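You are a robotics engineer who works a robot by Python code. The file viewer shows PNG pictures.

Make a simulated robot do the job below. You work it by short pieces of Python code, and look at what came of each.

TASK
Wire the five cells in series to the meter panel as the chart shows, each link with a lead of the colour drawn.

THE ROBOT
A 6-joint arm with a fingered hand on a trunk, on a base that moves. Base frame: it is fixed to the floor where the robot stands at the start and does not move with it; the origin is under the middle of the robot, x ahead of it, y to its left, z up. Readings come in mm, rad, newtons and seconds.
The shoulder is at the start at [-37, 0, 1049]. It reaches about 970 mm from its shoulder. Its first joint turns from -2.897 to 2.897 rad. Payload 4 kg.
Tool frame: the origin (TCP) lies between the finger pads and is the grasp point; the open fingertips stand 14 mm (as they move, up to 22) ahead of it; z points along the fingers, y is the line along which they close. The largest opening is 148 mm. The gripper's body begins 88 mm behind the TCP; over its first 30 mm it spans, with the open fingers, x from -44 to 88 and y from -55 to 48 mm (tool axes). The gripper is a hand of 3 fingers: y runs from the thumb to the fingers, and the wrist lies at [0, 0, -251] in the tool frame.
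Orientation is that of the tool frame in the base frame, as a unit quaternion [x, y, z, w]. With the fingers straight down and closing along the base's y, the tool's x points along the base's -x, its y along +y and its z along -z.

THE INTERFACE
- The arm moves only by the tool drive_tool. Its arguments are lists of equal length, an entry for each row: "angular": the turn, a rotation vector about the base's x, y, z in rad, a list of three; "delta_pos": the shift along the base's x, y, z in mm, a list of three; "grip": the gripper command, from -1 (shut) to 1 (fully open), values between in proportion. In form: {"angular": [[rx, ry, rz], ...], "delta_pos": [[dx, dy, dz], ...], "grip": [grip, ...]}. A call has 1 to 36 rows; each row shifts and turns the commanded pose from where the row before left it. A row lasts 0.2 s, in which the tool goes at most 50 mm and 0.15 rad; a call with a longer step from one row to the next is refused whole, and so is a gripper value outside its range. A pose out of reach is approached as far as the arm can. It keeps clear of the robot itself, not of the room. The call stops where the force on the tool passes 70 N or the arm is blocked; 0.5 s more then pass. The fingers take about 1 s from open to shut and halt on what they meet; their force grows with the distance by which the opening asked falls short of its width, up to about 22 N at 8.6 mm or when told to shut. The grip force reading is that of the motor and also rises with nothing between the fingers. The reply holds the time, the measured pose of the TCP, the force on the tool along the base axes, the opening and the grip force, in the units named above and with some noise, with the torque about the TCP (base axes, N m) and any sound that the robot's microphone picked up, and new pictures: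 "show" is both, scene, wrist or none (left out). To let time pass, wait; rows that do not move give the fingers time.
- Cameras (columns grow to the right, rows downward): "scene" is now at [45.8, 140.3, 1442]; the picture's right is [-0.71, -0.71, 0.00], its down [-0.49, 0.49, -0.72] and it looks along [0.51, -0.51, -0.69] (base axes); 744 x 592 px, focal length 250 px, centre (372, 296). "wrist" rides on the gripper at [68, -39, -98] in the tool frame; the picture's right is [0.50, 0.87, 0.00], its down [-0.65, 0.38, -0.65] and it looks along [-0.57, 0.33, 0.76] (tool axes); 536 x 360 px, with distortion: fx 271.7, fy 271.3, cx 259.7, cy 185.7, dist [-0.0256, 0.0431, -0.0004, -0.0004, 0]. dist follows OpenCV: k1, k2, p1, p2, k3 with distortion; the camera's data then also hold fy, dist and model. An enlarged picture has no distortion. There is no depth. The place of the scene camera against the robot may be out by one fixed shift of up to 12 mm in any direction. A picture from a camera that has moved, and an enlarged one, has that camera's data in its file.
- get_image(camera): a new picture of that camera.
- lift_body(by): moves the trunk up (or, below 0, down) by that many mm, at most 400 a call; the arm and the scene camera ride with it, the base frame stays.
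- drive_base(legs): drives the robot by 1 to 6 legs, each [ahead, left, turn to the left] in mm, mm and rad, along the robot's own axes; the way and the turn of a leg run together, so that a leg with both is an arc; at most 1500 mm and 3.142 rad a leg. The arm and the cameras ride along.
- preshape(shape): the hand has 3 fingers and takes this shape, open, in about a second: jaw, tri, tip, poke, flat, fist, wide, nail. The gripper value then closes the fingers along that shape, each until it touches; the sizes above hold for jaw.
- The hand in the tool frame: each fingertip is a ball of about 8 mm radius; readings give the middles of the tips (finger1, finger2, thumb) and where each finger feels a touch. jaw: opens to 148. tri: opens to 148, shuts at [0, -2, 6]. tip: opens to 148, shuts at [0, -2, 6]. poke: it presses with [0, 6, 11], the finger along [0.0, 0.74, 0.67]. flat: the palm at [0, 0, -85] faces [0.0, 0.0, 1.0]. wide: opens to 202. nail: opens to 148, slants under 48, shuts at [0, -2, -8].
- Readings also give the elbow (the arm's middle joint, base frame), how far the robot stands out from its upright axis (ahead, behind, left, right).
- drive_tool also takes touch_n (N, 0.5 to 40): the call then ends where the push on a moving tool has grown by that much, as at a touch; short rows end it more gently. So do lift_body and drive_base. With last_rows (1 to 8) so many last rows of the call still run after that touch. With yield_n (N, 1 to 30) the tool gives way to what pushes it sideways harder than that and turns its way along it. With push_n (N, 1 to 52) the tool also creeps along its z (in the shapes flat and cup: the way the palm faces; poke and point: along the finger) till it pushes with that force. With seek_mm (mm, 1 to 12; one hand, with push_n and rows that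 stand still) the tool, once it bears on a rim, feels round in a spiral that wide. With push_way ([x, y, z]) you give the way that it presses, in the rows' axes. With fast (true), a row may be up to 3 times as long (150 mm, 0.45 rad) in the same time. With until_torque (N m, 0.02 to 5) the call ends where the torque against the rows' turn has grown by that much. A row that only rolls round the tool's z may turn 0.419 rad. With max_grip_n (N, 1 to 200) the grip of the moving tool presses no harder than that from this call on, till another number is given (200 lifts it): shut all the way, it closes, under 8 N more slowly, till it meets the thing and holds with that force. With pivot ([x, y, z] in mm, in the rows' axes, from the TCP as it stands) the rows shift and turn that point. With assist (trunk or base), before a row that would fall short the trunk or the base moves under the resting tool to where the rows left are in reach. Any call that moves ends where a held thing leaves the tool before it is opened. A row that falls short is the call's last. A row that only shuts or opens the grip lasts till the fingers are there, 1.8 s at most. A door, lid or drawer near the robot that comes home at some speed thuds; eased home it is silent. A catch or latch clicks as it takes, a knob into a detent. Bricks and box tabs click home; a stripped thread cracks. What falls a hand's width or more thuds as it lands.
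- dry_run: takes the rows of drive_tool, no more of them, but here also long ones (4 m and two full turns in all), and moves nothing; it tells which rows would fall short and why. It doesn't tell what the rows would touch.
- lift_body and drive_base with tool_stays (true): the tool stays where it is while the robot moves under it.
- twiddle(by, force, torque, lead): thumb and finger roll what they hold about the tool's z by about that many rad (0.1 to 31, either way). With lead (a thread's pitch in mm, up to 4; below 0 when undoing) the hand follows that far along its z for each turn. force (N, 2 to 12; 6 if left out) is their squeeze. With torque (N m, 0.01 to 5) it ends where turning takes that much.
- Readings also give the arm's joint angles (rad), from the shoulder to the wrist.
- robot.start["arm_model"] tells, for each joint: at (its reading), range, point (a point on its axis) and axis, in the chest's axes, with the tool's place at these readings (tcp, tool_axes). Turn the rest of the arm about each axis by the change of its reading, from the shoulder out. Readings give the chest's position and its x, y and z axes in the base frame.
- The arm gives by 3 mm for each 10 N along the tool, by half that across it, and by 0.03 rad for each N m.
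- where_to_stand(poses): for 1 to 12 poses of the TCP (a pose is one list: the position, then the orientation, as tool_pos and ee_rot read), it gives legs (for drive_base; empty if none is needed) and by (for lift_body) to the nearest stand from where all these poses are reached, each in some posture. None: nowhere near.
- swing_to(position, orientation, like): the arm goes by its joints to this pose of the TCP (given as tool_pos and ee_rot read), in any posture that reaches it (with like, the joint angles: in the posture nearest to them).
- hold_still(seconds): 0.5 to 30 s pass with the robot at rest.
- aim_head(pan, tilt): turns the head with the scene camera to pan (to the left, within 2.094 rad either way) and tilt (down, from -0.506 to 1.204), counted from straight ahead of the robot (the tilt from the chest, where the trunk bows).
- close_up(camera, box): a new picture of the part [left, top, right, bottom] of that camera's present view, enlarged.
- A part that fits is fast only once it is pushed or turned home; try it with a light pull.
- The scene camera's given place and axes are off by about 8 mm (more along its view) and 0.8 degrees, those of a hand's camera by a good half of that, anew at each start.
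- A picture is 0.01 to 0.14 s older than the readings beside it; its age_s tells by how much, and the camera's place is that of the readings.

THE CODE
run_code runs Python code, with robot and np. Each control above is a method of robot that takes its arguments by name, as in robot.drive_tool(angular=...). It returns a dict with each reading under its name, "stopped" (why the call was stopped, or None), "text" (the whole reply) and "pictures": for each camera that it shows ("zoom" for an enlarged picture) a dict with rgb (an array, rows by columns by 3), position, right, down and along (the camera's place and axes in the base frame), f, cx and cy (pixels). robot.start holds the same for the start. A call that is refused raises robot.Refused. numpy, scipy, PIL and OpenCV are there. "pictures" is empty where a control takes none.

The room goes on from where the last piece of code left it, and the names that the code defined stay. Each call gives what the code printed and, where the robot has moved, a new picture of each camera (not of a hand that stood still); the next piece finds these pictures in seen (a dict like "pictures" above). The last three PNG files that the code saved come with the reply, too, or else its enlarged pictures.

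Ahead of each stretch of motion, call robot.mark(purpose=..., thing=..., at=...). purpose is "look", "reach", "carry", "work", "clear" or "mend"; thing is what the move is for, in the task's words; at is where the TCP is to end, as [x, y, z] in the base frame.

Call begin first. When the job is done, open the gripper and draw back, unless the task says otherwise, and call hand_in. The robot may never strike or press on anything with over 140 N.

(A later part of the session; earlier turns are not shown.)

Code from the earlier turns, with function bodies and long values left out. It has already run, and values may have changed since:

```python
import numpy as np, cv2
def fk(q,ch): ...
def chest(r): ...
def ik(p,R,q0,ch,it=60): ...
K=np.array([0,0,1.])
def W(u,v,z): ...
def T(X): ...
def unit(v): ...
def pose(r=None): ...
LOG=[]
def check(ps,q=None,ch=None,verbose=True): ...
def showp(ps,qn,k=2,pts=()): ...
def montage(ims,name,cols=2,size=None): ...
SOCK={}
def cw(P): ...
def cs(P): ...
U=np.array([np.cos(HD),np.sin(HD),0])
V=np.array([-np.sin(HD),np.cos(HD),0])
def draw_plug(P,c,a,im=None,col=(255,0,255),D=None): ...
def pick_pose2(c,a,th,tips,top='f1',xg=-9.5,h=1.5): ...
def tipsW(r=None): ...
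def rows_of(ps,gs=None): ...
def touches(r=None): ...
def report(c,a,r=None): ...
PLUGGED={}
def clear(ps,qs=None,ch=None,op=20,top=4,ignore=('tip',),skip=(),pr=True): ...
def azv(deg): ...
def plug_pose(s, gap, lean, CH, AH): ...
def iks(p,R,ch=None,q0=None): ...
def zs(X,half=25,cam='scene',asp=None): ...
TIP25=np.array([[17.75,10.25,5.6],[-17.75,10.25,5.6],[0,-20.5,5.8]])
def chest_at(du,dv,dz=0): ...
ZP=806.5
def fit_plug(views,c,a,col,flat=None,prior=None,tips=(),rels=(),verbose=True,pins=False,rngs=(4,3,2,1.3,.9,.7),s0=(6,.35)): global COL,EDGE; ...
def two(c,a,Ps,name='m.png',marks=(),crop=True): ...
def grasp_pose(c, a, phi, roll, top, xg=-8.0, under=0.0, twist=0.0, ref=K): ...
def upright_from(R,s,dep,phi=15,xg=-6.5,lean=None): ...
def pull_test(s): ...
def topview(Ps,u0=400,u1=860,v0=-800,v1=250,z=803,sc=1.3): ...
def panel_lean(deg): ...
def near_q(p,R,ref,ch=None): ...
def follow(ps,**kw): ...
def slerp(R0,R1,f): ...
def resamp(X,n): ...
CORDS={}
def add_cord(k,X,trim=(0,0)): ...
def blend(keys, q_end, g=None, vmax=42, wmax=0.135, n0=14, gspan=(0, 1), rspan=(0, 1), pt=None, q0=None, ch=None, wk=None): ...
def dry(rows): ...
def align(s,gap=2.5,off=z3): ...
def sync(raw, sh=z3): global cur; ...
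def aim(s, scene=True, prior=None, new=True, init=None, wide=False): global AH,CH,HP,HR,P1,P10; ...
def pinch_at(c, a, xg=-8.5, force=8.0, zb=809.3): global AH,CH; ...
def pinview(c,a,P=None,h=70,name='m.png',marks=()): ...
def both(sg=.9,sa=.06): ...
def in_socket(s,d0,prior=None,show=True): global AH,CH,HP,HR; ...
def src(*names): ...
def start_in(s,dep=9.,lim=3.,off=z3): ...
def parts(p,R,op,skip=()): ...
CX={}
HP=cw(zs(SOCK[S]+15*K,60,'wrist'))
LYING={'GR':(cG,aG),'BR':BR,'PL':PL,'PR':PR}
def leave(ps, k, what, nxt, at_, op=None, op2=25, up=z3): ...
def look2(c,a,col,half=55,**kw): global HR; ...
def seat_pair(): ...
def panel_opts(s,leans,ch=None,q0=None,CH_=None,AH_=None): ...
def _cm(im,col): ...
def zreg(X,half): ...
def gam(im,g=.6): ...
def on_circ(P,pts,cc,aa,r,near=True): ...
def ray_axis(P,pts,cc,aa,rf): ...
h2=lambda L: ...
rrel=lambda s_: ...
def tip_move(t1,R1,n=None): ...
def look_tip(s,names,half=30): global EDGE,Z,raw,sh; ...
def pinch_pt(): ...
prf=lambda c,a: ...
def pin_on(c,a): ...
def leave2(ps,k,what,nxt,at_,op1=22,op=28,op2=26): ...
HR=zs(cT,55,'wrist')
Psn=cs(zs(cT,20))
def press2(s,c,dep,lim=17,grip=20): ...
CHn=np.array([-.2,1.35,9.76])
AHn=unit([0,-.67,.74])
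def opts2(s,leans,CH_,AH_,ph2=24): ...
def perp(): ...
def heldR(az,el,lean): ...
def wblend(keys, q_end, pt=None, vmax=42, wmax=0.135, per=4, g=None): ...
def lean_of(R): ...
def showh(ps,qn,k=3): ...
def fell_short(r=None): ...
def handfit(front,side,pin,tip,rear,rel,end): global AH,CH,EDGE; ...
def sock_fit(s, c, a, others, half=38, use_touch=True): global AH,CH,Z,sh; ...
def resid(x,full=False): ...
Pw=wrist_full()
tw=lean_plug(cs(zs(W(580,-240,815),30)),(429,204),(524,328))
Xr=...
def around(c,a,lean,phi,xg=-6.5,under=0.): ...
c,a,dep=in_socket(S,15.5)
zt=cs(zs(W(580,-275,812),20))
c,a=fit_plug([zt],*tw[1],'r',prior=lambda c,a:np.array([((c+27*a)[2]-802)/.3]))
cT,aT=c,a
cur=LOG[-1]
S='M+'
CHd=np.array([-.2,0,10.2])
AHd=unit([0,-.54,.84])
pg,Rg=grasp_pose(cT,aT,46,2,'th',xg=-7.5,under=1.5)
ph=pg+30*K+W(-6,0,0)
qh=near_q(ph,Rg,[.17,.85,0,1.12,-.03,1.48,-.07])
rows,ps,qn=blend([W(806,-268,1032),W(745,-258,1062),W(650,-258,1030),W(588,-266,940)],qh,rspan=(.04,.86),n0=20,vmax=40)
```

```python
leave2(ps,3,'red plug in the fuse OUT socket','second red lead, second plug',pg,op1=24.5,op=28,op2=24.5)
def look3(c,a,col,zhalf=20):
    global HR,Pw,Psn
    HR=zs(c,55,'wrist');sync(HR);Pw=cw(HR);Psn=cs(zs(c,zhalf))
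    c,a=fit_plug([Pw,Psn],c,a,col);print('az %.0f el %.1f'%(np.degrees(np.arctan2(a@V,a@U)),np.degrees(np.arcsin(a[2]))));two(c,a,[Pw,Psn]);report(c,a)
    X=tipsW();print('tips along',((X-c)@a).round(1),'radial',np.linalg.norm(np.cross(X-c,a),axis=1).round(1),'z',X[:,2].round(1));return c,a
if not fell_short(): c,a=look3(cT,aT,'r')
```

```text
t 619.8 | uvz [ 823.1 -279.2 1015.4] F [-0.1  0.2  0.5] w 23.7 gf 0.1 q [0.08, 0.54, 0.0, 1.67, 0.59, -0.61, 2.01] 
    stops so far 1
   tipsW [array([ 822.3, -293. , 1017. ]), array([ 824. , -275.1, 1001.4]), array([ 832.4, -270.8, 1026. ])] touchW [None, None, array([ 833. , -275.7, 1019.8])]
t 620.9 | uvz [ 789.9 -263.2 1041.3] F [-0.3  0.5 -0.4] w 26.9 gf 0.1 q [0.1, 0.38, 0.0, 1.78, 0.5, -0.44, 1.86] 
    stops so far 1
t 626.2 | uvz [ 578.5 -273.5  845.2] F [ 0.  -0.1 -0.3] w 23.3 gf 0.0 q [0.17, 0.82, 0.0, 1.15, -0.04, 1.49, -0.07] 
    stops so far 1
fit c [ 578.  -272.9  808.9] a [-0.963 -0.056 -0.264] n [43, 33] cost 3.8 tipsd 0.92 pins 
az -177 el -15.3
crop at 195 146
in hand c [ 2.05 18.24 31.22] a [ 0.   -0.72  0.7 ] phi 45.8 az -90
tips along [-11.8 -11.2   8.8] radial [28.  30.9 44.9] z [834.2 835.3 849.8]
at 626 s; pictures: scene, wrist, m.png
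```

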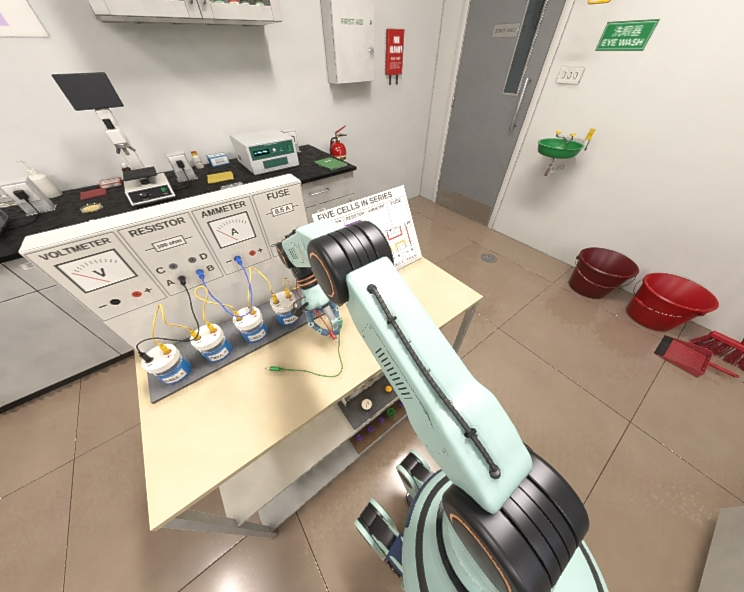

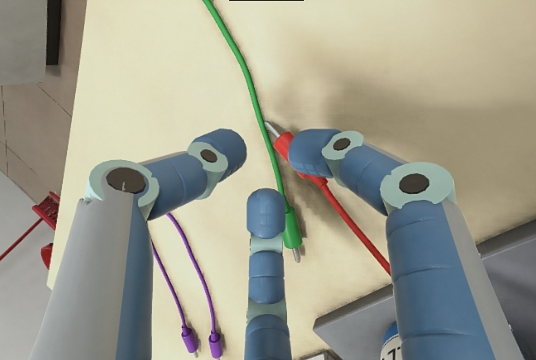

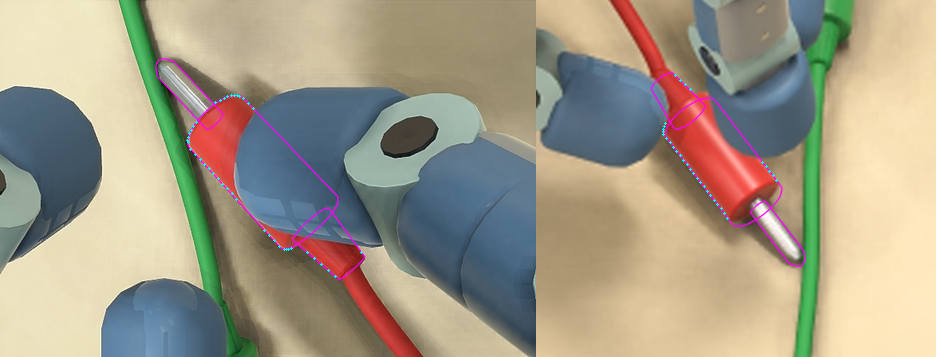

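```python
cT,aT=c,a;pinch_at(c,a,xg=-10.)
f_=np.array(cur['fingertips']);print('pair spacing %.1f'%np.linalg.norm(f_[0]-f_[1]))
c,a=aim(None,scene=False,prior=both());perp()
```

```text
t 628.2 | uvz [ 581.9 -272.1  818.2] F [ 0.3 -0.3  1.8] w 23.8 gf 0.0 q [0.16, 0.87, 0.0, 1.13, -0.04, 1.47, -0.06] 
    stops so far 1
   tipsW [array([ 586.8, -255.1,  809.1]), array([ 588.2, -289.9,  808.5]), array([ 562.5, -272.9,  822.9])] touchW [array([ 585.5, -259.6,  799.2]), None, None]
t 629.4 | uvz [ 582.5 -272.7  815.7] F [-0.4  0.   5.2] w 21.4 gf 8.3 q [0.16, 0.88, 0.0, 1.13, -0.04, 1.46, -0.06] 
    stops so far 1
   tipsW [array([ 586. , -261.3,  810.3]), array([ 587. , -285.5,  810.1]), array([ 568.3, -273.5,  818.6])] touchW [array([ 585.5, -266.1,  809.8]), array([ 586. , -279.8,  809.2]), array([ 568.9, -274.4,  814.6])]
[[11.3, 6.0, 2.4], [-12.9, 6.3, 3.5], [-0.2, -13.8, 4.3]] [[6.6, 5.7, 3.3], [-7.1, 6.0, 4.4], [-1.0, -11.4, 7.6]]
pair spacing 24.2
fit c [ 580.1 -273.7  809.7] a [-0.986 -0.01  -0.169] n [41] cost 2.7 tipsd 1.49 pins [None]
in hand c [-0.32  0.76  6.62] a [ 0.05 -0.78  0.62] phi 51.6 az -87
    touch x -5.6 r 7.2 ang -92
    touch x -5.8 r 6.7 ang 105
    touch x 10.1 r 6.9 ang 12
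spacing 24.2, axis beyond the pair by -0.5
at 629 s; pictures: scene, wrist, m.png
```

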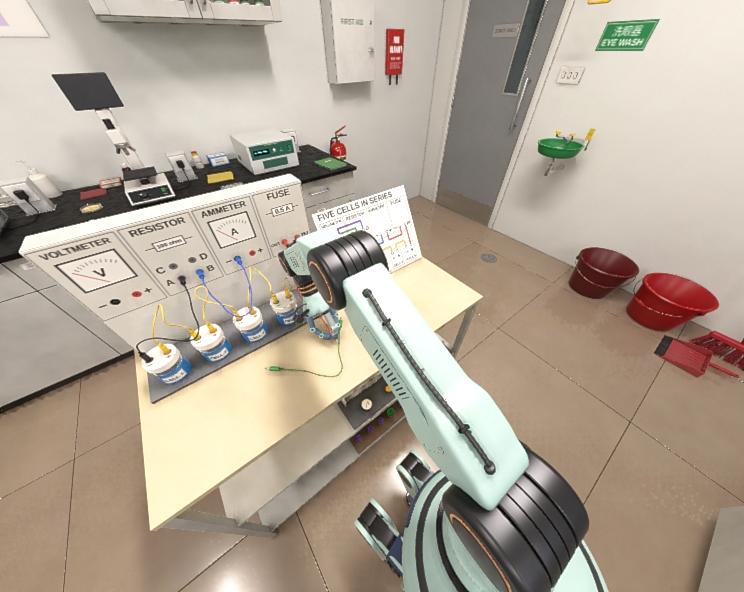

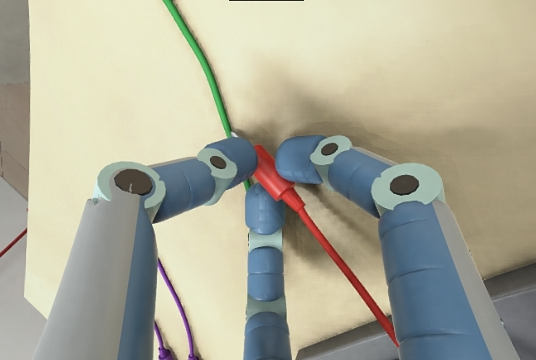

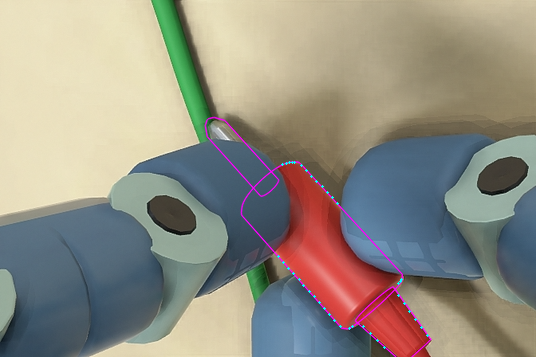

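```python
robot.mark(purpose='carry',thing='second red lead, second plug, to the ammeter + socket',at=[float(x) for x in plug_pose('M+',10,panel_lean(-45),CHd,AHd)[0]])
cur=LOG[-1];p0,R0=pose();follow([(p0+h_*K,R0) for h_ in(0,3,9,18,27,31)]);touches();print(cur['fingertips'],cur['touch'])
CH,AH=np.array([-.3,.8,7.5]),unit([0,-.62,.78]);c,a=aim(None,scene=False,prior=both(),wide=True);perp()
z=cs(zs(SOCK['OUT']+W(-15,-20,0),18));montage([z['rgb']],'m2.png',1)
```

```text
t 630.9 | uvz [ 582.3 -272.4  844.9] F [-1.   0.4  0.2] w 19.5 gf 7.9 q [0.16, 0.83, 0.0, 1.13, -0.04, 1.5, -0.07] 
    stops so far 1
   tipsW [array([ 584.6, -260.2,  839.9]), array([ 587.1, -285.1,  840.2]), array([ 571.7, -273.3,  847.2])] touchW [array([ 584.8, -266.9,  839.6]), array([ 585.2, -279.8,  840.7]), array([ 573. , -273.6,  841.4])]
[[12.2, 4.8, 2.6], [-12.8, 6.1, 2.5], [-0.4, -10.5, 3.1]] [[5.5, 4.9, 3.1], [-7.4, 4.3, 2.7], [-0.6, -6.5, 7.6]]
fit c [ 578.3 -272.6  836.7] a [-0.909 -0.071 -0.411] n [43] cost 2.1 tipsd 0.89 pins [(-0.0, 3.4)]
in hand c [-0.68  1.17  8.06] a [-0.01 -0.6   0.8 ] phi 37.0 az -91
    touch x -6.3 r 6.1 ang -91
    touch x -6.1 r 6.8 ang 83
    touch x 4.2 r 6.4 ang -2
spacing 25.0, axis beyond the pair by -0.1
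at 631 s; pictures: scene, wrist, m.png, m2.png
```

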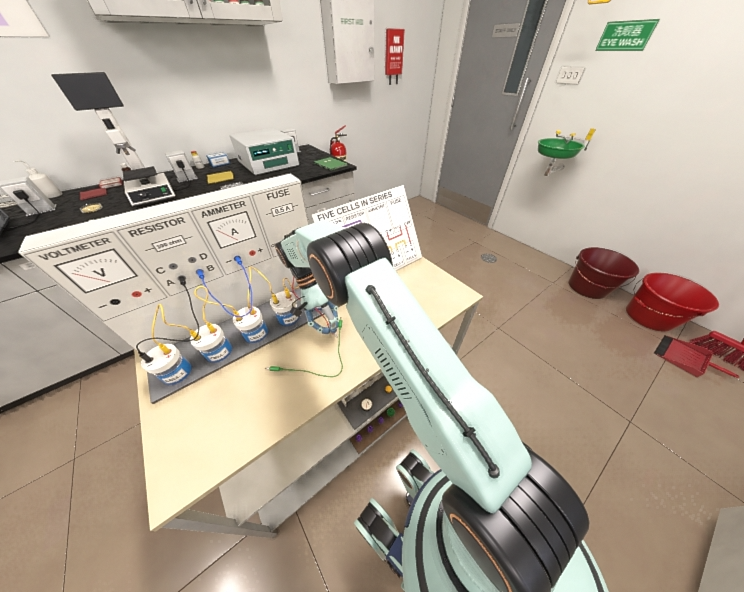

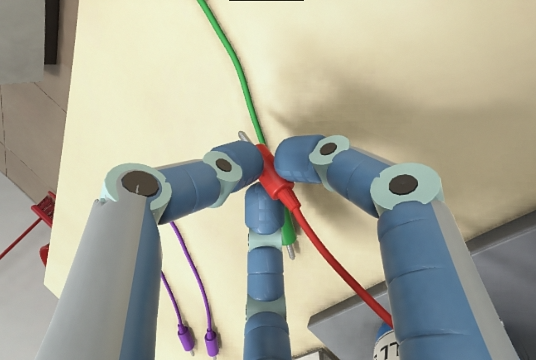

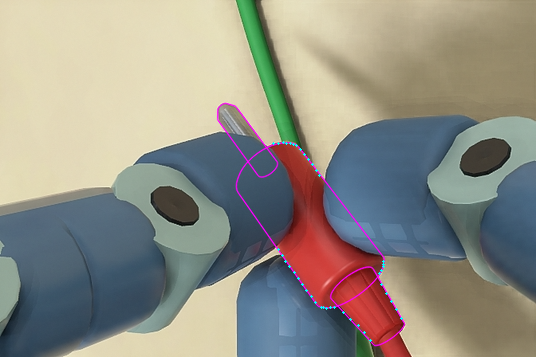

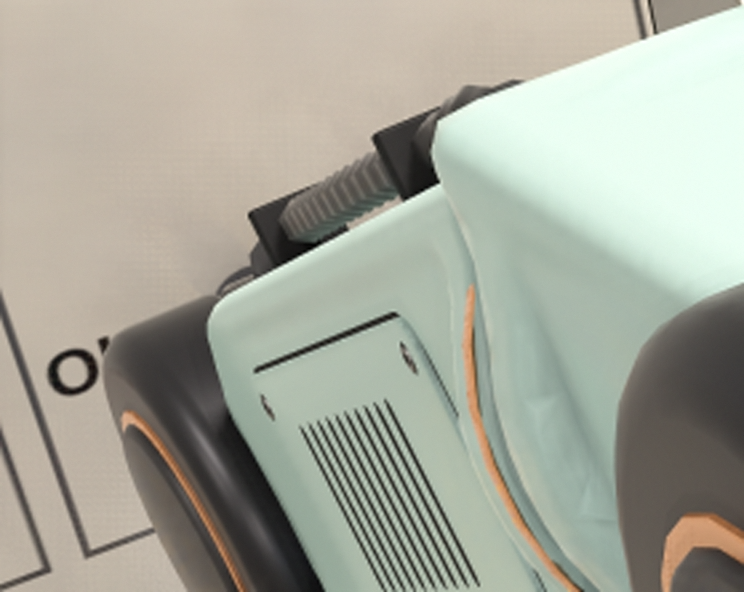

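```python
cur=LOG[-1];AHe=unit([-.02,-.57,.82])
p1,R1=plug_pose('M+',11,panel_lean(-42),CH,AHe);q1=near_q(p1,R1,[.2,.5,0,1.6,2.1,.53,1.65])
keys=[W(580,-272,920),W(600,-262,1020),W(665,-225,1080),W(745,-190,1075),W(789,-180,1033)]
rows,ps,qn=blend(keys,q1,pt=CH,rspan=(.05,.85),n0=22,vmax=40);showh(ps,qn,3);cl=clear(ps[1:],qn[1:],op=12,top=6)
if dry(rows_of([pose()]+ps[1:])) and cl[0][1][0]>3:
    robot.mark(purpose='carry',thing='second red lead, second plug, to the ammeter + socket',at=[float(x) for x in ps[-1][0]])
    follow(ps);touches();print(cur['fingertips'],cur['touch'])
    c,a=aim('M+',scene=True,prior=both());perp();pinview(c,a,HP,60,'m2.png',marks=[SOCK[S]])
```

```text
0 [ 580. -273.  837.] az -176 el -24 lean -2 [0.16, 0.83, 0.0, 1.13, -0.04, 1.5, -0.07]
3 [ 580. -273.  880.] az 172 el -29 lean 1 [0.22, 0.7, 0.0, 1.22, 0.07, 1.45, 0.03]
6 [ 580. -272.  916.] az 147 el -33 lean 8 [0.31, 0.57, 0.0, 1.36, 0.27, 1.35, 0.21]
9 [ 583. -270.  952.] az 122 el -31 lean 15 [0.39, 0.45, 0.0, 1.49, 0.47, 1.26, 0.39]
12 [ 590. -267.  990.] az 98 el -26 lean 19 [0.46, 0.33, 0.0, 1.62, 0.68, 1.16, 0.57]
15 [ 601. -261. 1022.] az 78 el -17 lean 20 [0.5, 0.24, 0.0, 1.74, 0.89, 1.06, 0.76]
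18 [ 624. -248. 1056.] az 59 el -7 lean 15 [0.49, 0.17, 0.0, 1.83, 1.12, 0.95, 0.96]
21 [ 657. -229. 1079.] az 42 el 2 lean 4 [0.44, 0.15, 0.0, 1.87, 1.36, 0.84, 1.17]
24 [ 693. -211. 1079.] az 26 el 7 lean -11 [0.37, 0.19, 0.0, 1.87, 1.59, 0.73, 1.37]
27 [ 732. -194. 1076.] az 9 el 7 lean -29 [0.29, 0.24, 0.0, 1.84, 1.82, 0.62, 1.58]
30 [ 775. -182. 1050.] az -3 el 2 lean -43 [0.22, 0.35, 0.0, 1.75, 2.01, 0.53, 1.74]
32 [ 805. -179. 1014.] az -2 el 1 lean -43 [0.21, 0.47, 0.0, 1.64, 2.01, 0.53, 1.74]
clear [('cord y3', (16, 'tip', 31)), ('plug M-', (22, 'tip', 31)), ('panel', (23, 'tip', 31)), ('cord b', (23, 'fin', 31)), ('cord r1', (28, 'cam', 31)), ('cord y4', (33, 'fin', 31))]
dry: every row is in reach
t 637.8 | uvz [ 797.5 -181.1 1018.5] F [0.8 0.3 0.4] w 19.1 gf 8.1 q [0.21, 0.47, 0.0, 1.66, 2.03, 0.52, 1.72] 
    stops so far 1
   tipsW [array([ 797.1, -184.9, 1005. ]), array([ 797.3, -166.4, 1022.1]), array([ 804.6, -185.7, 1023.7])] touchW [array([ 796.2, -180.4, 1009.2]), array([ 796.9, -171.1, 1018.2]), array([ 804.9, -179.9, 1019. ])]
[[12.1, 6.0, 3.9], [-13.1, 6.5, 3.9], [-0.4, -9.8, 1.9]] [[6.0, 6.6, 3.1], [-7.0, 6.3, 3.4], [-1.3, -3.8, 6.3]]
   holes [('M+', [1.1, 1.94], np.float64(1.72))]
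   holes [('M+', [-0.22, 0.78], np.float64(1.43))]
fit c [ 805.5 -175.9 1012.5] a [ 1.    -0.004 -0.006] n [44, 2] cost 4.9 tipsd 0.25 pins [(0.1, 2.4), (0.1, 1.6)]
in hand c [-0.83  1.87  8.61] a [-0.02 -0.57  0.82] phi 34.4 az -92
    touch x -7.3 r 6.8 ang -98
    touch x -6.7 r 6.3 ang 95
    touch x 1.3 r 6.0 ang 3
tip - socket [-10.    2.8  -2. ] tilt 0.5 hand vs reading [ 2.   0.3 -1.8]
crop at 187 154
spacing 25.2, axis beyond the pair by -1.0
crop 191 72 x4
at 638 s; pictures: scene, wrist, m.png, m2.png
```

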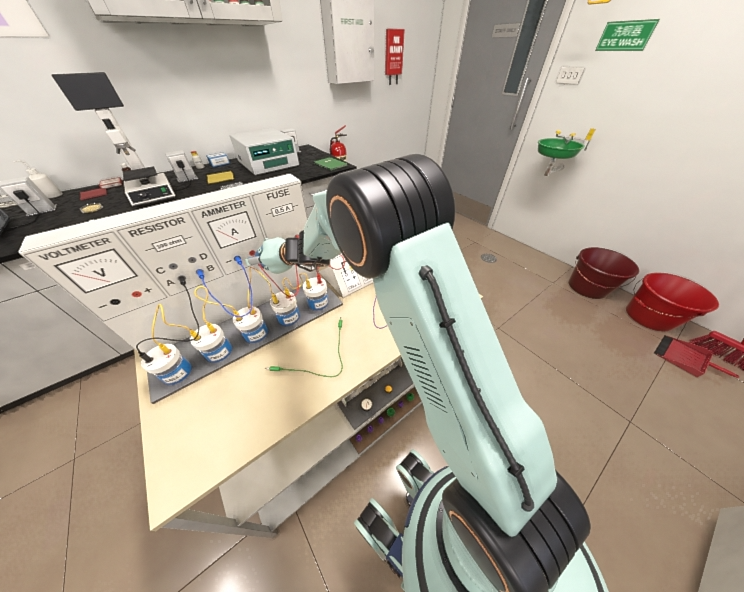

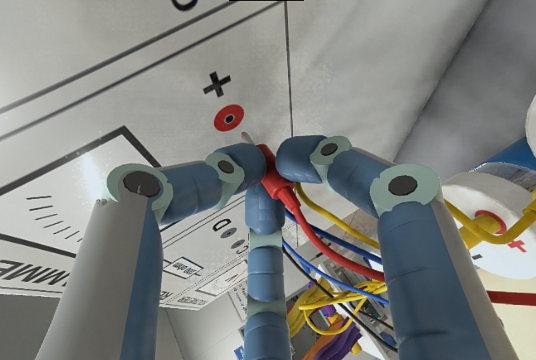

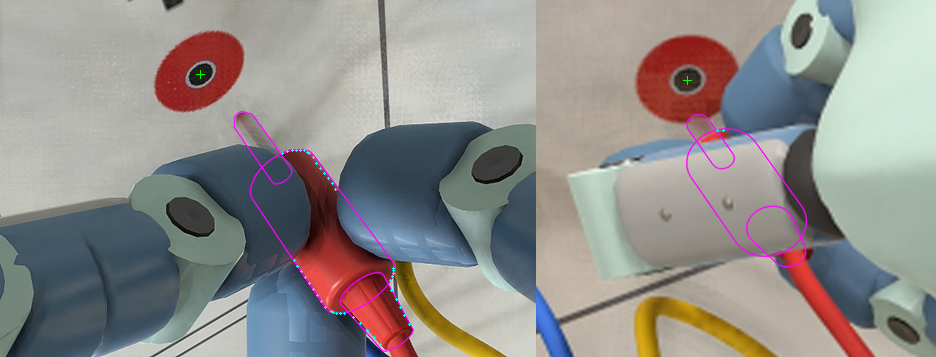

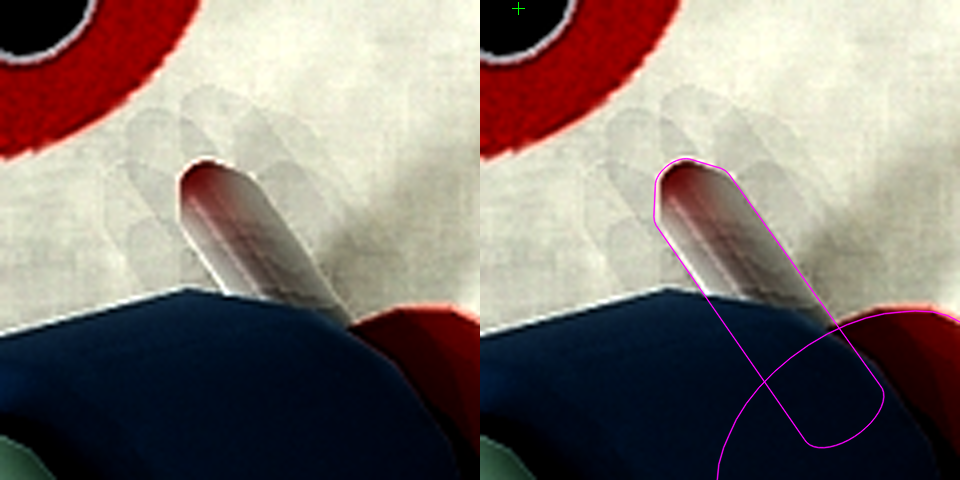

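```python
align(S,2.8);touches()
c,a=aim(S,scene=True,prior=both())
```

```text
t 638.9 | uvz [ 805.3 -185.4 1018. ] F [ 0.1 -0.4  0.2] w 18.4 gf 8.2 q [0.22, 0.49, 0.0, 1.61, 1.99, 0.54, 1.77] 
    stops so far 1
   tipsW [array([ 805. , -189.1, 1004.5]), array([ 805. , -170.7, 1021.6]), array([ 813.4, -189.8, 1022.6])] touchW [array([ 804.4, -185.8, 1008.6]), array([ 805.2, -176.2, 1018.4]), array([ 813.1, -184.5, 1019. ])]
   holes [('M+', [0.42, 1.82], np.float64(1.39))]
   holes [('M+', [-0.26, 0.78], np.float64(1.0))]
fit c [ 813.5 -180.9 1014.4] a [ 0.999  0.045 -0.022] n [43, 3] cost 4.7 tipsd 0.13 pins [(-0.0, 3.0), (-0.0, 2.1)]
in hand c [-0.72  1.96  8.61] a [-0.03 -0.53  0.85] phi 32.2 az -93
    touch x -7.0 r 7.3 ang -95
    touch x -6.0 r 6.4 ang 86
    touch x 1.5 r 6.7 ang 3
tip - socket [-2.1 -0.8 -0.5] tilt 2.7 hand vs reading [ 2.2 -0.5  0.7]
crop at 195 148
at 639 s; pictures: scene, wrist, m.png
```

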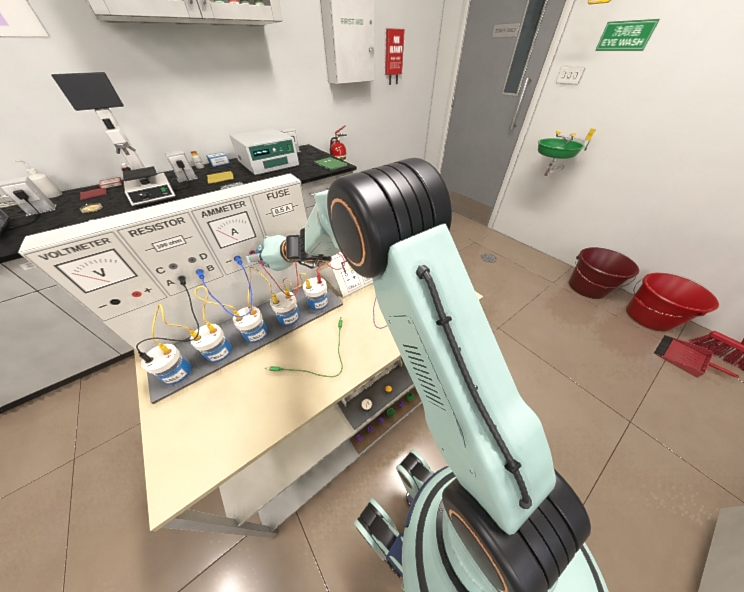

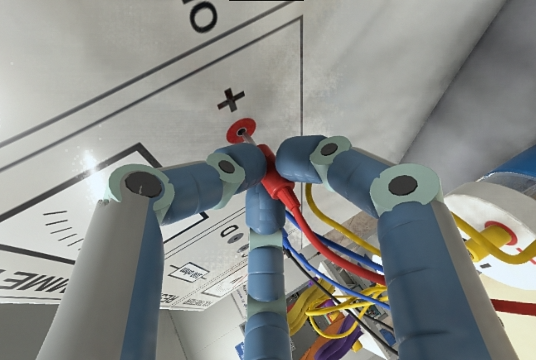

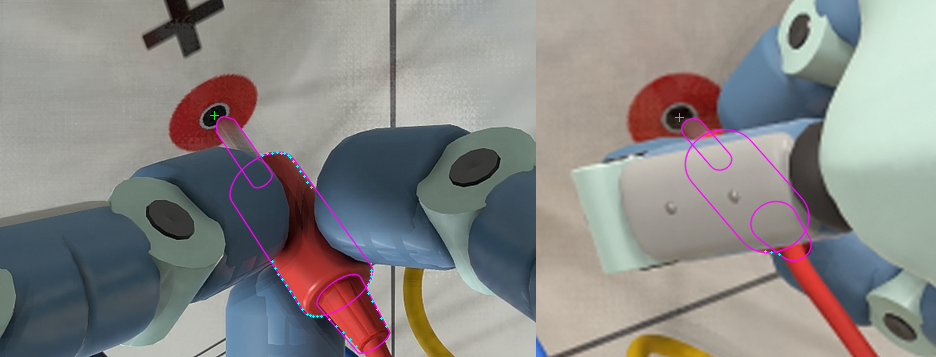

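```python
d=start_in(S,7,3.);touches();print(cur['fingertips'],cur['touch'])
c,a,dep=in_socket(S,max(d,0))
```

```text
t 640.6 | uvz [ 813.5 -184.7 1021.1] F [-1.7  0.6 -0.9] w 20.6 gf 8.1 q [0.22, 0.5, 0.0, 1.58, 1.96, 0.53, 1.8] STOP: stopped in row 4: the force on the tool changed by as much as was asked; the commanded pos
    stops so far 1
tip [3.8 0.5 1.9]
   tipsW [array([ 811.6, -189.3, 1008.1]), array([ 813.1, -170.1, 1024.8]), array([ 821.2, -190.3, 1026.3])] touchW [array([ 811.9, -184.1, 1011.8]), array([ 813.6, -175.3, 1021.4]), array([ 819.5, -184.5, 1022.3])]
[[12.3, 6.1, 2.1], [-13.1, 6.5, 3.9], [0.3, -10.6, 1.9]] [[6.0, 6.8, 2.8], [-7.0, 5.2, 3.6], [-1.1, -4.0, 4.5]]
fit c [ 821.5 -179.5 1015.3] a [ 0.999  0.026 -0.028] n [43] cost 2.8 tipsd 0.54 pins 
in hand c [-1.68  2.6   9.27] a [-0.01 -0.54  0.84] phi 32.5 az -91
    touch x -7.8 r 7.6 ang -91
    touch x -6.1 r 5.5 ang 80
    touch x -0.5 r 8.2 ang -5
depth 5.9 tilt 2.1
at 641 s; pictures: scene, wrist, m.png
```

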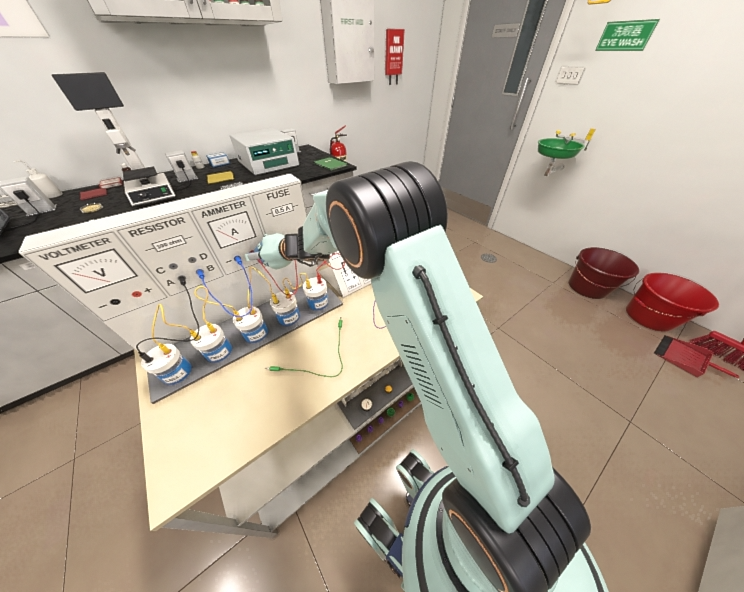

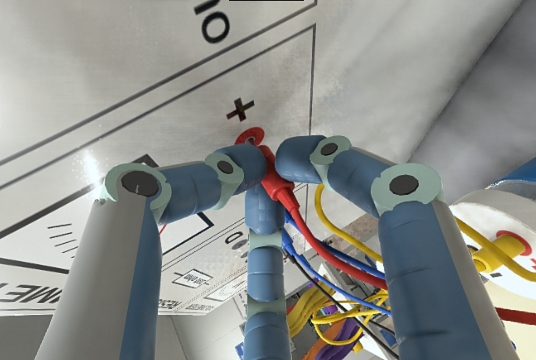

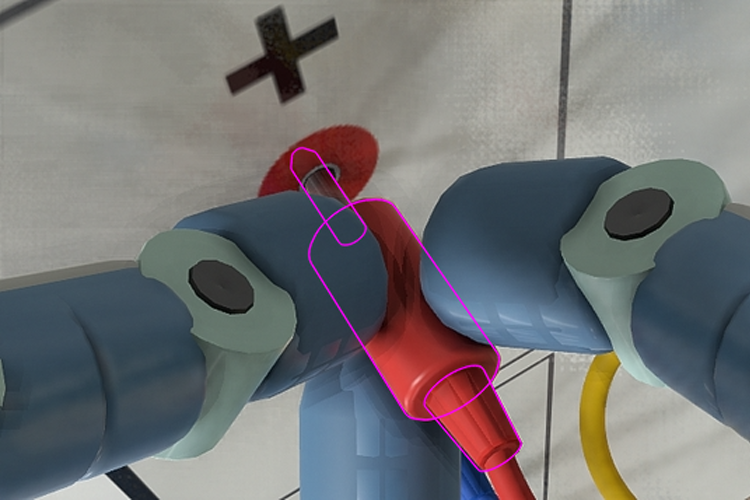

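```python
r=press2(S,c+1.2*panel_lean(-42),dep,lim=16);print(cur['fingertips'],cur['touch'])
c,a,dep=in_socket(S,15.5)
```

```text
t 643.3 | uvz [ 827.7 -184.7 1019.3] F [-16.   -0.5  -0.5] w 19.2 gf 19.8 q [0.21, 0.54, 0.0, 1.51, 1.9, 0.52, 1.86] 
    heard snap
    stops so far 1
   tipsW [array([ 826.6, -188.1, 1007.2]), array([ 826.1, -171.7, 1023. ]), array([ 831.1, -187.6, 1023.4])] touchW [array([ 825.9, -184.2, 1010.9]), array([ 826. , -175. , 1019.1]), array([ 831.4, -185. , 1018.8])]
[[10.9, 5.8, 2.8], [-11.9, 6.2, 2.2], [-0.8, -6.0, -0.1]] [[5.5, 6.3, 2.2], [-6.8, 6.7, 2.4], [0.5, -2.0, 3.1]]
fit c [ 829.8 -178.3 1015. ] a [ 1.    -0.025 -0.015] n [28] cost 2.8 tipsd 0.99 pins 
in hand c [-0.52  4.38  6.56] a [ 0.02 -0.58  0.82] phi 35.2 az -88
    touch x -4.6 r 6.2 ang -80
    touch x -4.8 r 6.2 ang 87
    touch x 0.9 r 7.3 ang -7
depth 14.2 tilt 1.8
at 643 s; pictures: scene, wrist, m.png
```

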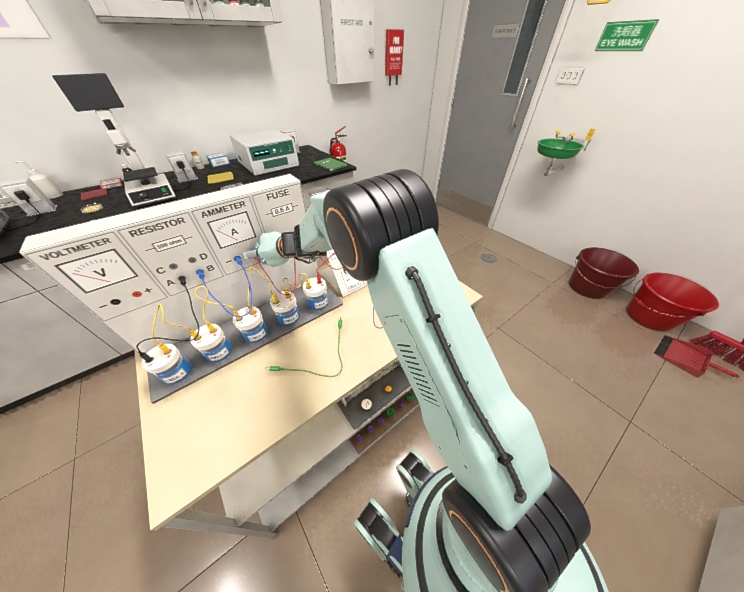

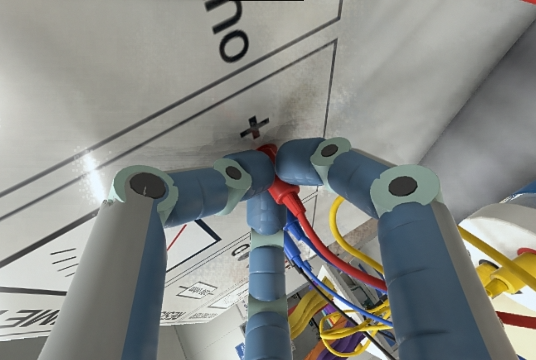

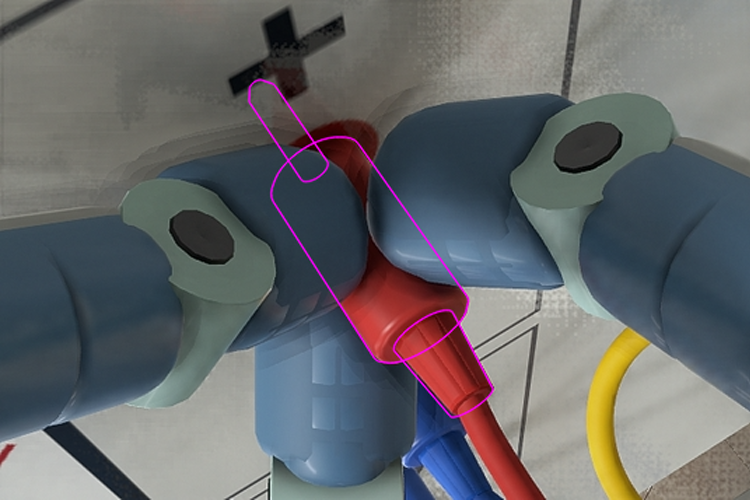

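```python
cur=LOG[-1];pull_test('M+');PLUGGED['M+']='r'
print('k',[T(x).round().tolist() for x in CX['k'][::2]]);print('y1',[T(x).round().tolist() for x in CX['y1'][::2]])
Ps=[cs(zs(W(560,v_,803),80)) for v_ in(120,-150)]
im=topview(Ps,u0=380,u1=760,v0=-400,v1=300,sc=1.6);montage([im],'m.png',1)
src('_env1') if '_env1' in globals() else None
ch=chest(cur);print('shoulder',T(fk(np.array(cur['joint angles']),ch)[2][1]),'max wrist reach',np.linalg.norm(fk(np.array([0,1.57,0,0,0,0,0.]),ch)[2][5]-fk(np.array([0,1.57,0,0,0,0,0.]),ch)[2][1]))
```

```text
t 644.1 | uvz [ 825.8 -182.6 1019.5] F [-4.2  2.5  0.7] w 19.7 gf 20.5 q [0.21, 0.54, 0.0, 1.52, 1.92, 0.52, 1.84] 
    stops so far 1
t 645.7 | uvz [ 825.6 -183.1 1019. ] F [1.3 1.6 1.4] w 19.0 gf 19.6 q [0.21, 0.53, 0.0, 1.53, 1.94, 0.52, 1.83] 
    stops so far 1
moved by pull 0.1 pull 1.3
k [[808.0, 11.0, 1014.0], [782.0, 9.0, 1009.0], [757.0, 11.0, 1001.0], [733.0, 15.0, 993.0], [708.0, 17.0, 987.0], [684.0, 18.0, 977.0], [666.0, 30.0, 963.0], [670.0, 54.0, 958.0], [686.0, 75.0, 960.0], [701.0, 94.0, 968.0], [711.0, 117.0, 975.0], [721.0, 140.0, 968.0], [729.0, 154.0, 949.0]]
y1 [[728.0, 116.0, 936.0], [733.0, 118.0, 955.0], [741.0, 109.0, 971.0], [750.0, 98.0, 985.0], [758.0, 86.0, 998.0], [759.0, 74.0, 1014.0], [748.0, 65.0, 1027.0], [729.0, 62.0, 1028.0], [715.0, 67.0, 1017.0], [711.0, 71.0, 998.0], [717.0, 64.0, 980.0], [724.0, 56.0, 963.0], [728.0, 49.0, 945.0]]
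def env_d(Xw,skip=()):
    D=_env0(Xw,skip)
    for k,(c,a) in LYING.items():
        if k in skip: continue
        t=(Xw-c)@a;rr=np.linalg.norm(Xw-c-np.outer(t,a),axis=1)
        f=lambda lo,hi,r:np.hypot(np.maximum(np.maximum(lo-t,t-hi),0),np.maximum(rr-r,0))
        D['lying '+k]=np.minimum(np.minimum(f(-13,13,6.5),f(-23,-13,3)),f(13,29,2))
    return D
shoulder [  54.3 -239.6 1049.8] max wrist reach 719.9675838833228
at 646 s; pictures: scene, wrist, m.png
```

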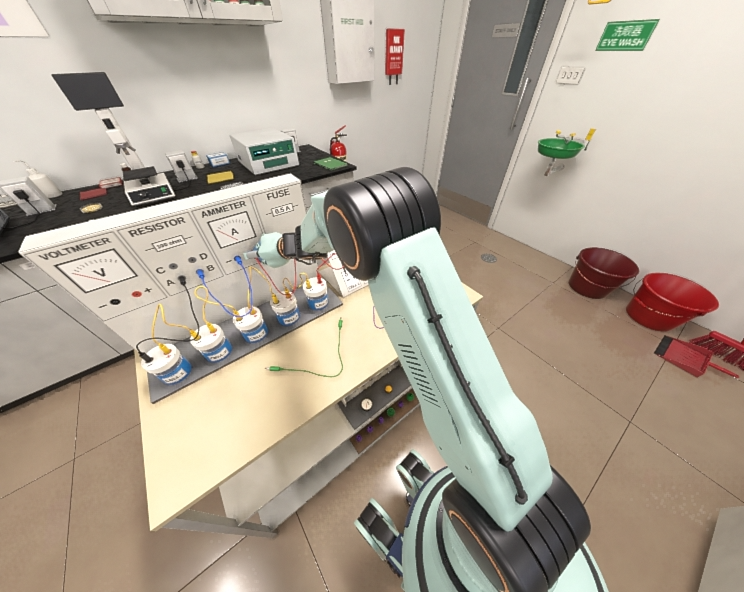

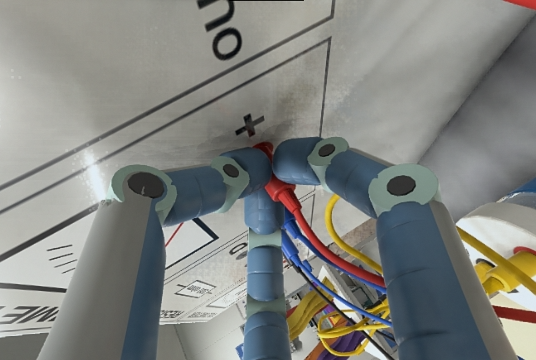

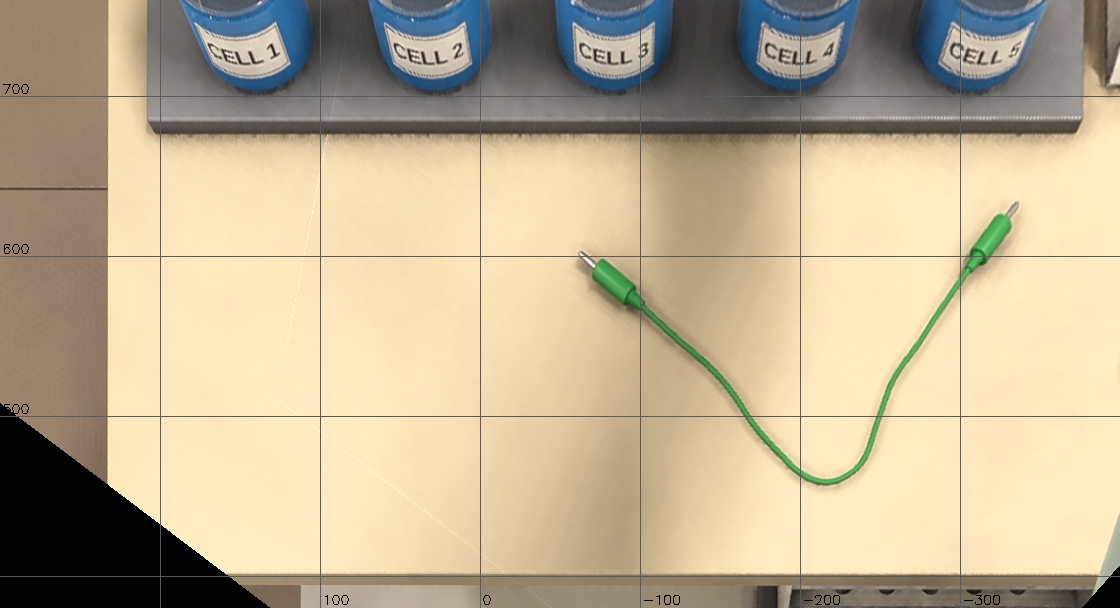

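```python
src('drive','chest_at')
cur=LOG[-1];print({k:cur[k] for k in cur if 'base' in k or 'stand' in k})
zt=cs(zs(W(584,-84,806),18));GL=fit_plug([zt],W(584,-84,806.5),azv(50),'g',flat=ZP);print(np.degrees(np.arctan2(GL[1]@V,GL[1]@U)))
LYING.clear()
ch2=chest_at(0,250)
def sols(p,R,ch): return [np.round(q,2).tolist() for q in iks(p,R,ch)]
p,R=pick_pose2(*GL,46,TIP25,'th',xg=-8.5);print('GL',sols(p,R,ch2))
for c_,az in((W(655,-518,ZP),-30),(W(632,-550,ZP),-38)):
    p,R=pick_pose2(c_,azv(az),46,TIP25,'th',xg=-8.5);print('purple',sols(p,R,ch2))
for v_,az in((130,-130),(130,-160),(170,-170),(90,-130),(60,-120)):
    a_=unit(azv(az)-.26*K);p,R=grasp_pose(W(578,v_,809),a_,46,0,'th',xg=-7.5);q=[q for q in iks(p,R,ch2) if q[5]>0];print('twin',v_,az,[np.round(x,2).tolist() for x in q],clear([(p,R)],q[:1],ch2,op=25,pr=False,top=4) if q else '')
def opts3(s,leans,CH_,AH_,ch,ph2=24):
    for l in leans:
        p1,R1=plug_pose(s,-5,panel_lean(l),CH_,AH_);p2,R2=upright_from(R1,s,15,ph2,-7)
        for q in iks(p1,R1,ch):
            ps_=[(p1+(p2-p1)*f,slerp(R1,R2,f)) for f in np.linspace(0,1,9)];qs=check(ps_,q,ch,verbose=False);e=ik(p2,R2,qs[-1],ch)[1]
            print(s,l,np.round(q,2).tolist(),'->',np.round(qs[-1][4:],2).tolist(),'err %.3f min q6 %.2f'%(e,np.abs(qs[:,5]).min()))
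        print('    ',clear([(p1,R1)],[q],ch,op=12,pr=False,top=3,skip=(s,)),clear([(p2,R2)],[qs[-1]],ch,op=22,pr=False,top=3,skip=(s,)))
opts3('V-',(-50,-25,0,30),CHn,AHn,ch2);opts3('C',(-40,0,30,50),CHd,AHd,ch2,28)
```

```text
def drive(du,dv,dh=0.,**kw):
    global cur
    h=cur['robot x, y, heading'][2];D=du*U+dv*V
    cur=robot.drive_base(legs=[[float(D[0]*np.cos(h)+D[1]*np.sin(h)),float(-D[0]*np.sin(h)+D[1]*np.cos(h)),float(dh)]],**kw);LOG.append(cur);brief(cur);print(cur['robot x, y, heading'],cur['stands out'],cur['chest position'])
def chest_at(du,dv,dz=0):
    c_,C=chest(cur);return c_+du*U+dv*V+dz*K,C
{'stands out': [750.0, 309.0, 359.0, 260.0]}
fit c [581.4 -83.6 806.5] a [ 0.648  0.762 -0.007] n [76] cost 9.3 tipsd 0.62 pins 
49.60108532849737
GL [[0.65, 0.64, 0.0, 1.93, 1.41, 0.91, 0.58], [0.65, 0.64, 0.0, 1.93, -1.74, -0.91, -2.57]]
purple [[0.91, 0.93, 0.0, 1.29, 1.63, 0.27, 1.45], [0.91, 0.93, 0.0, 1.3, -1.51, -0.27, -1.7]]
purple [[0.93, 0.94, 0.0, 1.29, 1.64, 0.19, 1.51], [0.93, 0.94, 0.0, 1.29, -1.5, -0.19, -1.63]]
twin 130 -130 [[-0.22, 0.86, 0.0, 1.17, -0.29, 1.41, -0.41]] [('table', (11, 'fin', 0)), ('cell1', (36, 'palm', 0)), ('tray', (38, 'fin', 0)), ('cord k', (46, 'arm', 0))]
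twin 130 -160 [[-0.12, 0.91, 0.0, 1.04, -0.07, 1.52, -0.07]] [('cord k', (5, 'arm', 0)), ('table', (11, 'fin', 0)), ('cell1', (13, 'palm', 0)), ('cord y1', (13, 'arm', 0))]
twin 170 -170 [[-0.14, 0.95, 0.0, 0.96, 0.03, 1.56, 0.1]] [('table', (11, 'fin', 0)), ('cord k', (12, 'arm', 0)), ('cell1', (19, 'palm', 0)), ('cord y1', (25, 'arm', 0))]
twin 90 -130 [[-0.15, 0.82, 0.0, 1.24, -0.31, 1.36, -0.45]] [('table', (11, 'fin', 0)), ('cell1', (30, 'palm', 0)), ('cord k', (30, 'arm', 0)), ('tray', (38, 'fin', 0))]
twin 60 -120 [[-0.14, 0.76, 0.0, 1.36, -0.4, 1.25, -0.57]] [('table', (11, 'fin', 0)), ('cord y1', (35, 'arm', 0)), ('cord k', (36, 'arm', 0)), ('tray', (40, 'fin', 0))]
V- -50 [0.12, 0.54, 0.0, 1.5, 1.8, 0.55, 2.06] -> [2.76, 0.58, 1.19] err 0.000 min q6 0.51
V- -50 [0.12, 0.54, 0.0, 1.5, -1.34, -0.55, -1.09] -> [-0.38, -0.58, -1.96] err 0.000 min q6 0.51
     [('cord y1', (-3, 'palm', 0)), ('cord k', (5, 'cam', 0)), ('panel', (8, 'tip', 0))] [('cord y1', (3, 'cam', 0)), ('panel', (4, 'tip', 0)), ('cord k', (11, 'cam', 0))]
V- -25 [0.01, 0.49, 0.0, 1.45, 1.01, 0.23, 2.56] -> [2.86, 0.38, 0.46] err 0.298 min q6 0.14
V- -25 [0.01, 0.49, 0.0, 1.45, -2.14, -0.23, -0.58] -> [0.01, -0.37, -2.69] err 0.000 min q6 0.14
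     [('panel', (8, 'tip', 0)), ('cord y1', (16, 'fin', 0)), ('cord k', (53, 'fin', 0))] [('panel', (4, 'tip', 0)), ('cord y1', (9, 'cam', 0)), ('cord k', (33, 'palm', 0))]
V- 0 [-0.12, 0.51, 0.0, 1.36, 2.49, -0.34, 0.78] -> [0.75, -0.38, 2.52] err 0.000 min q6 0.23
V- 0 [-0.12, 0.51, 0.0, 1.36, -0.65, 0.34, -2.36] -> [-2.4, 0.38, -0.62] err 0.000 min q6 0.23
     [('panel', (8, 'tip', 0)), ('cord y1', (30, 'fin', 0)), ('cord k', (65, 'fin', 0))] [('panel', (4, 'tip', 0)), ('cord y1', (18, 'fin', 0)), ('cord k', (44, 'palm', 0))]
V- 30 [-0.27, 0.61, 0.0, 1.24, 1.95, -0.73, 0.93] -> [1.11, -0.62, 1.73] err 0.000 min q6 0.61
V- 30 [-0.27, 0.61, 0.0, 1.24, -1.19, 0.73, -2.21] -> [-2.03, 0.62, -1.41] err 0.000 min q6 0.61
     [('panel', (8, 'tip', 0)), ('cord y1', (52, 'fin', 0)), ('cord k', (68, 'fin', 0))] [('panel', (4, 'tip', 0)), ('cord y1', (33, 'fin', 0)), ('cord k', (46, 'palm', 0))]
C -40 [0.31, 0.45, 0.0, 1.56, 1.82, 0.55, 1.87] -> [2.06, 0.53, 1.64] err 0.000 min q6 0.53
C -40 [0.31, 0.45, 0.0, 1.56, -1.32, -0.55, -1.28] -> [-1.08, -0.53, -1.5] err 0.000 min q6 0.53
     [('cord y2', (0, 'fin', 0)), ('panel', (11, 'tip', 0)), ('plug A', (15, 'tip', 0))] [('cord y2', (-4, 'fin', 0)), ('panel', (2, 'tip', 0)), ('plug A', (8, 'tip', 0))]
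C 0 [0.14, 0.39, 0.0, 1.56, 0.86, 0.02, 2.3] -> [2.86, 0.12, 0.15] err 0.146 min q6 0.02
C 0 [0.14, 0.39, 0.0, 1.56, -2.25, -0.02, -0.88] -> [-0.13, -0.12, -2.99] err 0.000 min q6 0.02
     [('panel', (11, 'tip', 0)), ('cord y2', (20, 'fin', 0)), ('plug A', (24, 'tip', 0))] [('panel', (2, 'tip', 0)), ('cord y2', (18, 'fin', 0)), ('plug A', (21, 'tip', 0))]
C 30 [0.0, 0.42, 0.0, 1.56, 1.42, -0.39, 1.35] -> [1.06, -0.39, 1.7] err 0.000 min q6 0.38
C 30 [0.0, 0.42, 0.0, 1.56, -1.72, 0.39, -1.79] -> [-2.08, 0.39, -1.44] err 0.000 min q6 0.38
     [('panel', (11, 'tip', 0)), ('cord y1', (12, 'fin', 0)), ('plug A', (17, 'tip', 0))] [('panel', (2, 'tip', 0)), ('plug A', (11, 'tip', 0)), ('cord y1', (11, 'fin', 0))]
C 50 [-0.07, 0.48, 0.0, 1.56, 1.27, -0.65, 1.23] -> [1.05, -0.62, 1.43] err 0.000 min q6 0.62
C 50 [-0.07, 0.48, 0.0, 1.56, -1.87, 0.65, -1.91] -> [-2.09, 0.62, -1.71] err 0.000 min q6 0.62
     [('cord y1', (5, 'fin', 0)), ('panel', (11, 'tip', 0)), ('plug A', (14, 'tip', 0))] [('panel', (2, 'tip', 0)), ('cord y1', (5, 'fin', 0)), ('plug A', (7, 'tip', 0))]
at 646 s; pictures: 1630_zoom.png
```

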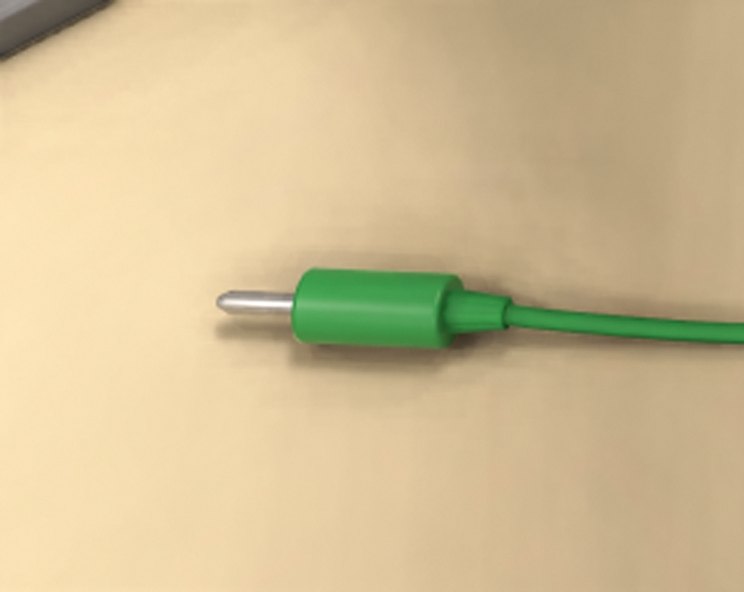

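```python
B_=[]
for r in LOG:
    b=r.get('robot x, y, heading')
    if b and (not B_ or np.abs(np.array(b[:2])-B_[-1][:2]).max()>5): B_.append(np.array(b));print(r['time'],b,T(np.r_[b[:2],0])[:2])
COL='g';S='V-';GL=(GL[0],unit([GL[1][0],GL[1][1],0]))
CX['r2']=resamp(np.array([W(808,-179,1014),W(770,-182,1007),W(740,-190,978),W(715,-205,948),W(700,-230,935),W(715,-258,950),W(750,-276,990),W(785,-280,1011),W(808,-280,1014)]),26);add_cord('r2',CX['r2'])
DV=235
pg,Rg=pick_pose2(*GL,46,TIP25,'th',xg=-8.5);ph=pg+75*K-DV*V-30*GL[1];qh=near_q(ph,Rg,[.65,.5,0,1.93,1.41,.91,.58])
rows,ps,qn=blend([W(805,-193,1036),W(770,-215,1068),W(680,-270,1060),W(600,-320,980)],qh,rspan=(.1,.9),n0=24,vmax=44)
showp(ps,qn,2);clear(ps[1:],qn[1:],op=28,top=6,skip=('M+',));dry(rows_of([pose()]+ps[1:]))
clear([(ph+V*d,Rg) for d in np.linspace(0,DV,12)],op=26)
```

```text
2.8 [-0.1, -2.5, 0.003] [ 0.2 -2.5]
40.8 [88.4, -31.4, -0.002] [ 91.7 -19.7]
450.8 [59.9, -244.1, 0.002] [  91.  -234.3]
0 [ 826. -183. 1019.] z [ 0.82  0.39 -0.42] q [0.21 0.53 0.   1.53 1.94 0.52 1.83]
2 [ 792. -200. 1050.] z [ 0.83  0.37 -0.42] q [0.24 0.41 0.   1.66 1.92 0.53 1.81]
4 [ 753. -225. 1067.] z [ 0.81  0.39 -0.44] q [0.32 0.31 0.   1.76 1.81 0.61 1.62]
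6 [ 700. -257. 1062.] z [ 0.78  0.4  -0.49] q [0.41 0.23 0.   1.89 1.7  0.69 1.42]
8 [ 653. -286. 1045.] z [ 0.73  0.42 -0.54] q [0.51 0.19 0.   1.97 1.57 0.77 1.21]
10 [ 609. -314.  993.] z [ 0.63  0.46 -0.62] q [0.61 0.25 0.   2.01 1.43 0.87 0.97]
12 [ 576. -334.  939.] z [ 0.51  0.53 -0.67] q [0.68 0.36 0.   1.99 1.3  0.96 0.74]
14 [ 558. -346.  894.] z [ 0.47  0.55 -0.69] q [0.71 0.45 0.   1.99 1.28 0.97 0.72]
clear [('panel', (3, 'tip', 0)), ('cord r2', (8, 'tip', 0)), ('plug M-', (20, 'tip', 0)), ('cord r1', (24, 'cam', 0)), ('cord y3', (26, 'tip', 0)), ('cord b', (26, 'tip', 0))]
dry: every row is in reach
clear [('table', (80, 'fin', 0)), ('cord r1', (85, 'cam', 2)), ('cord r2', (110, 'cam', 9)), ('cell3', (113, 'tip', 11))]
at 646 s; pictures: scene, wrist
```

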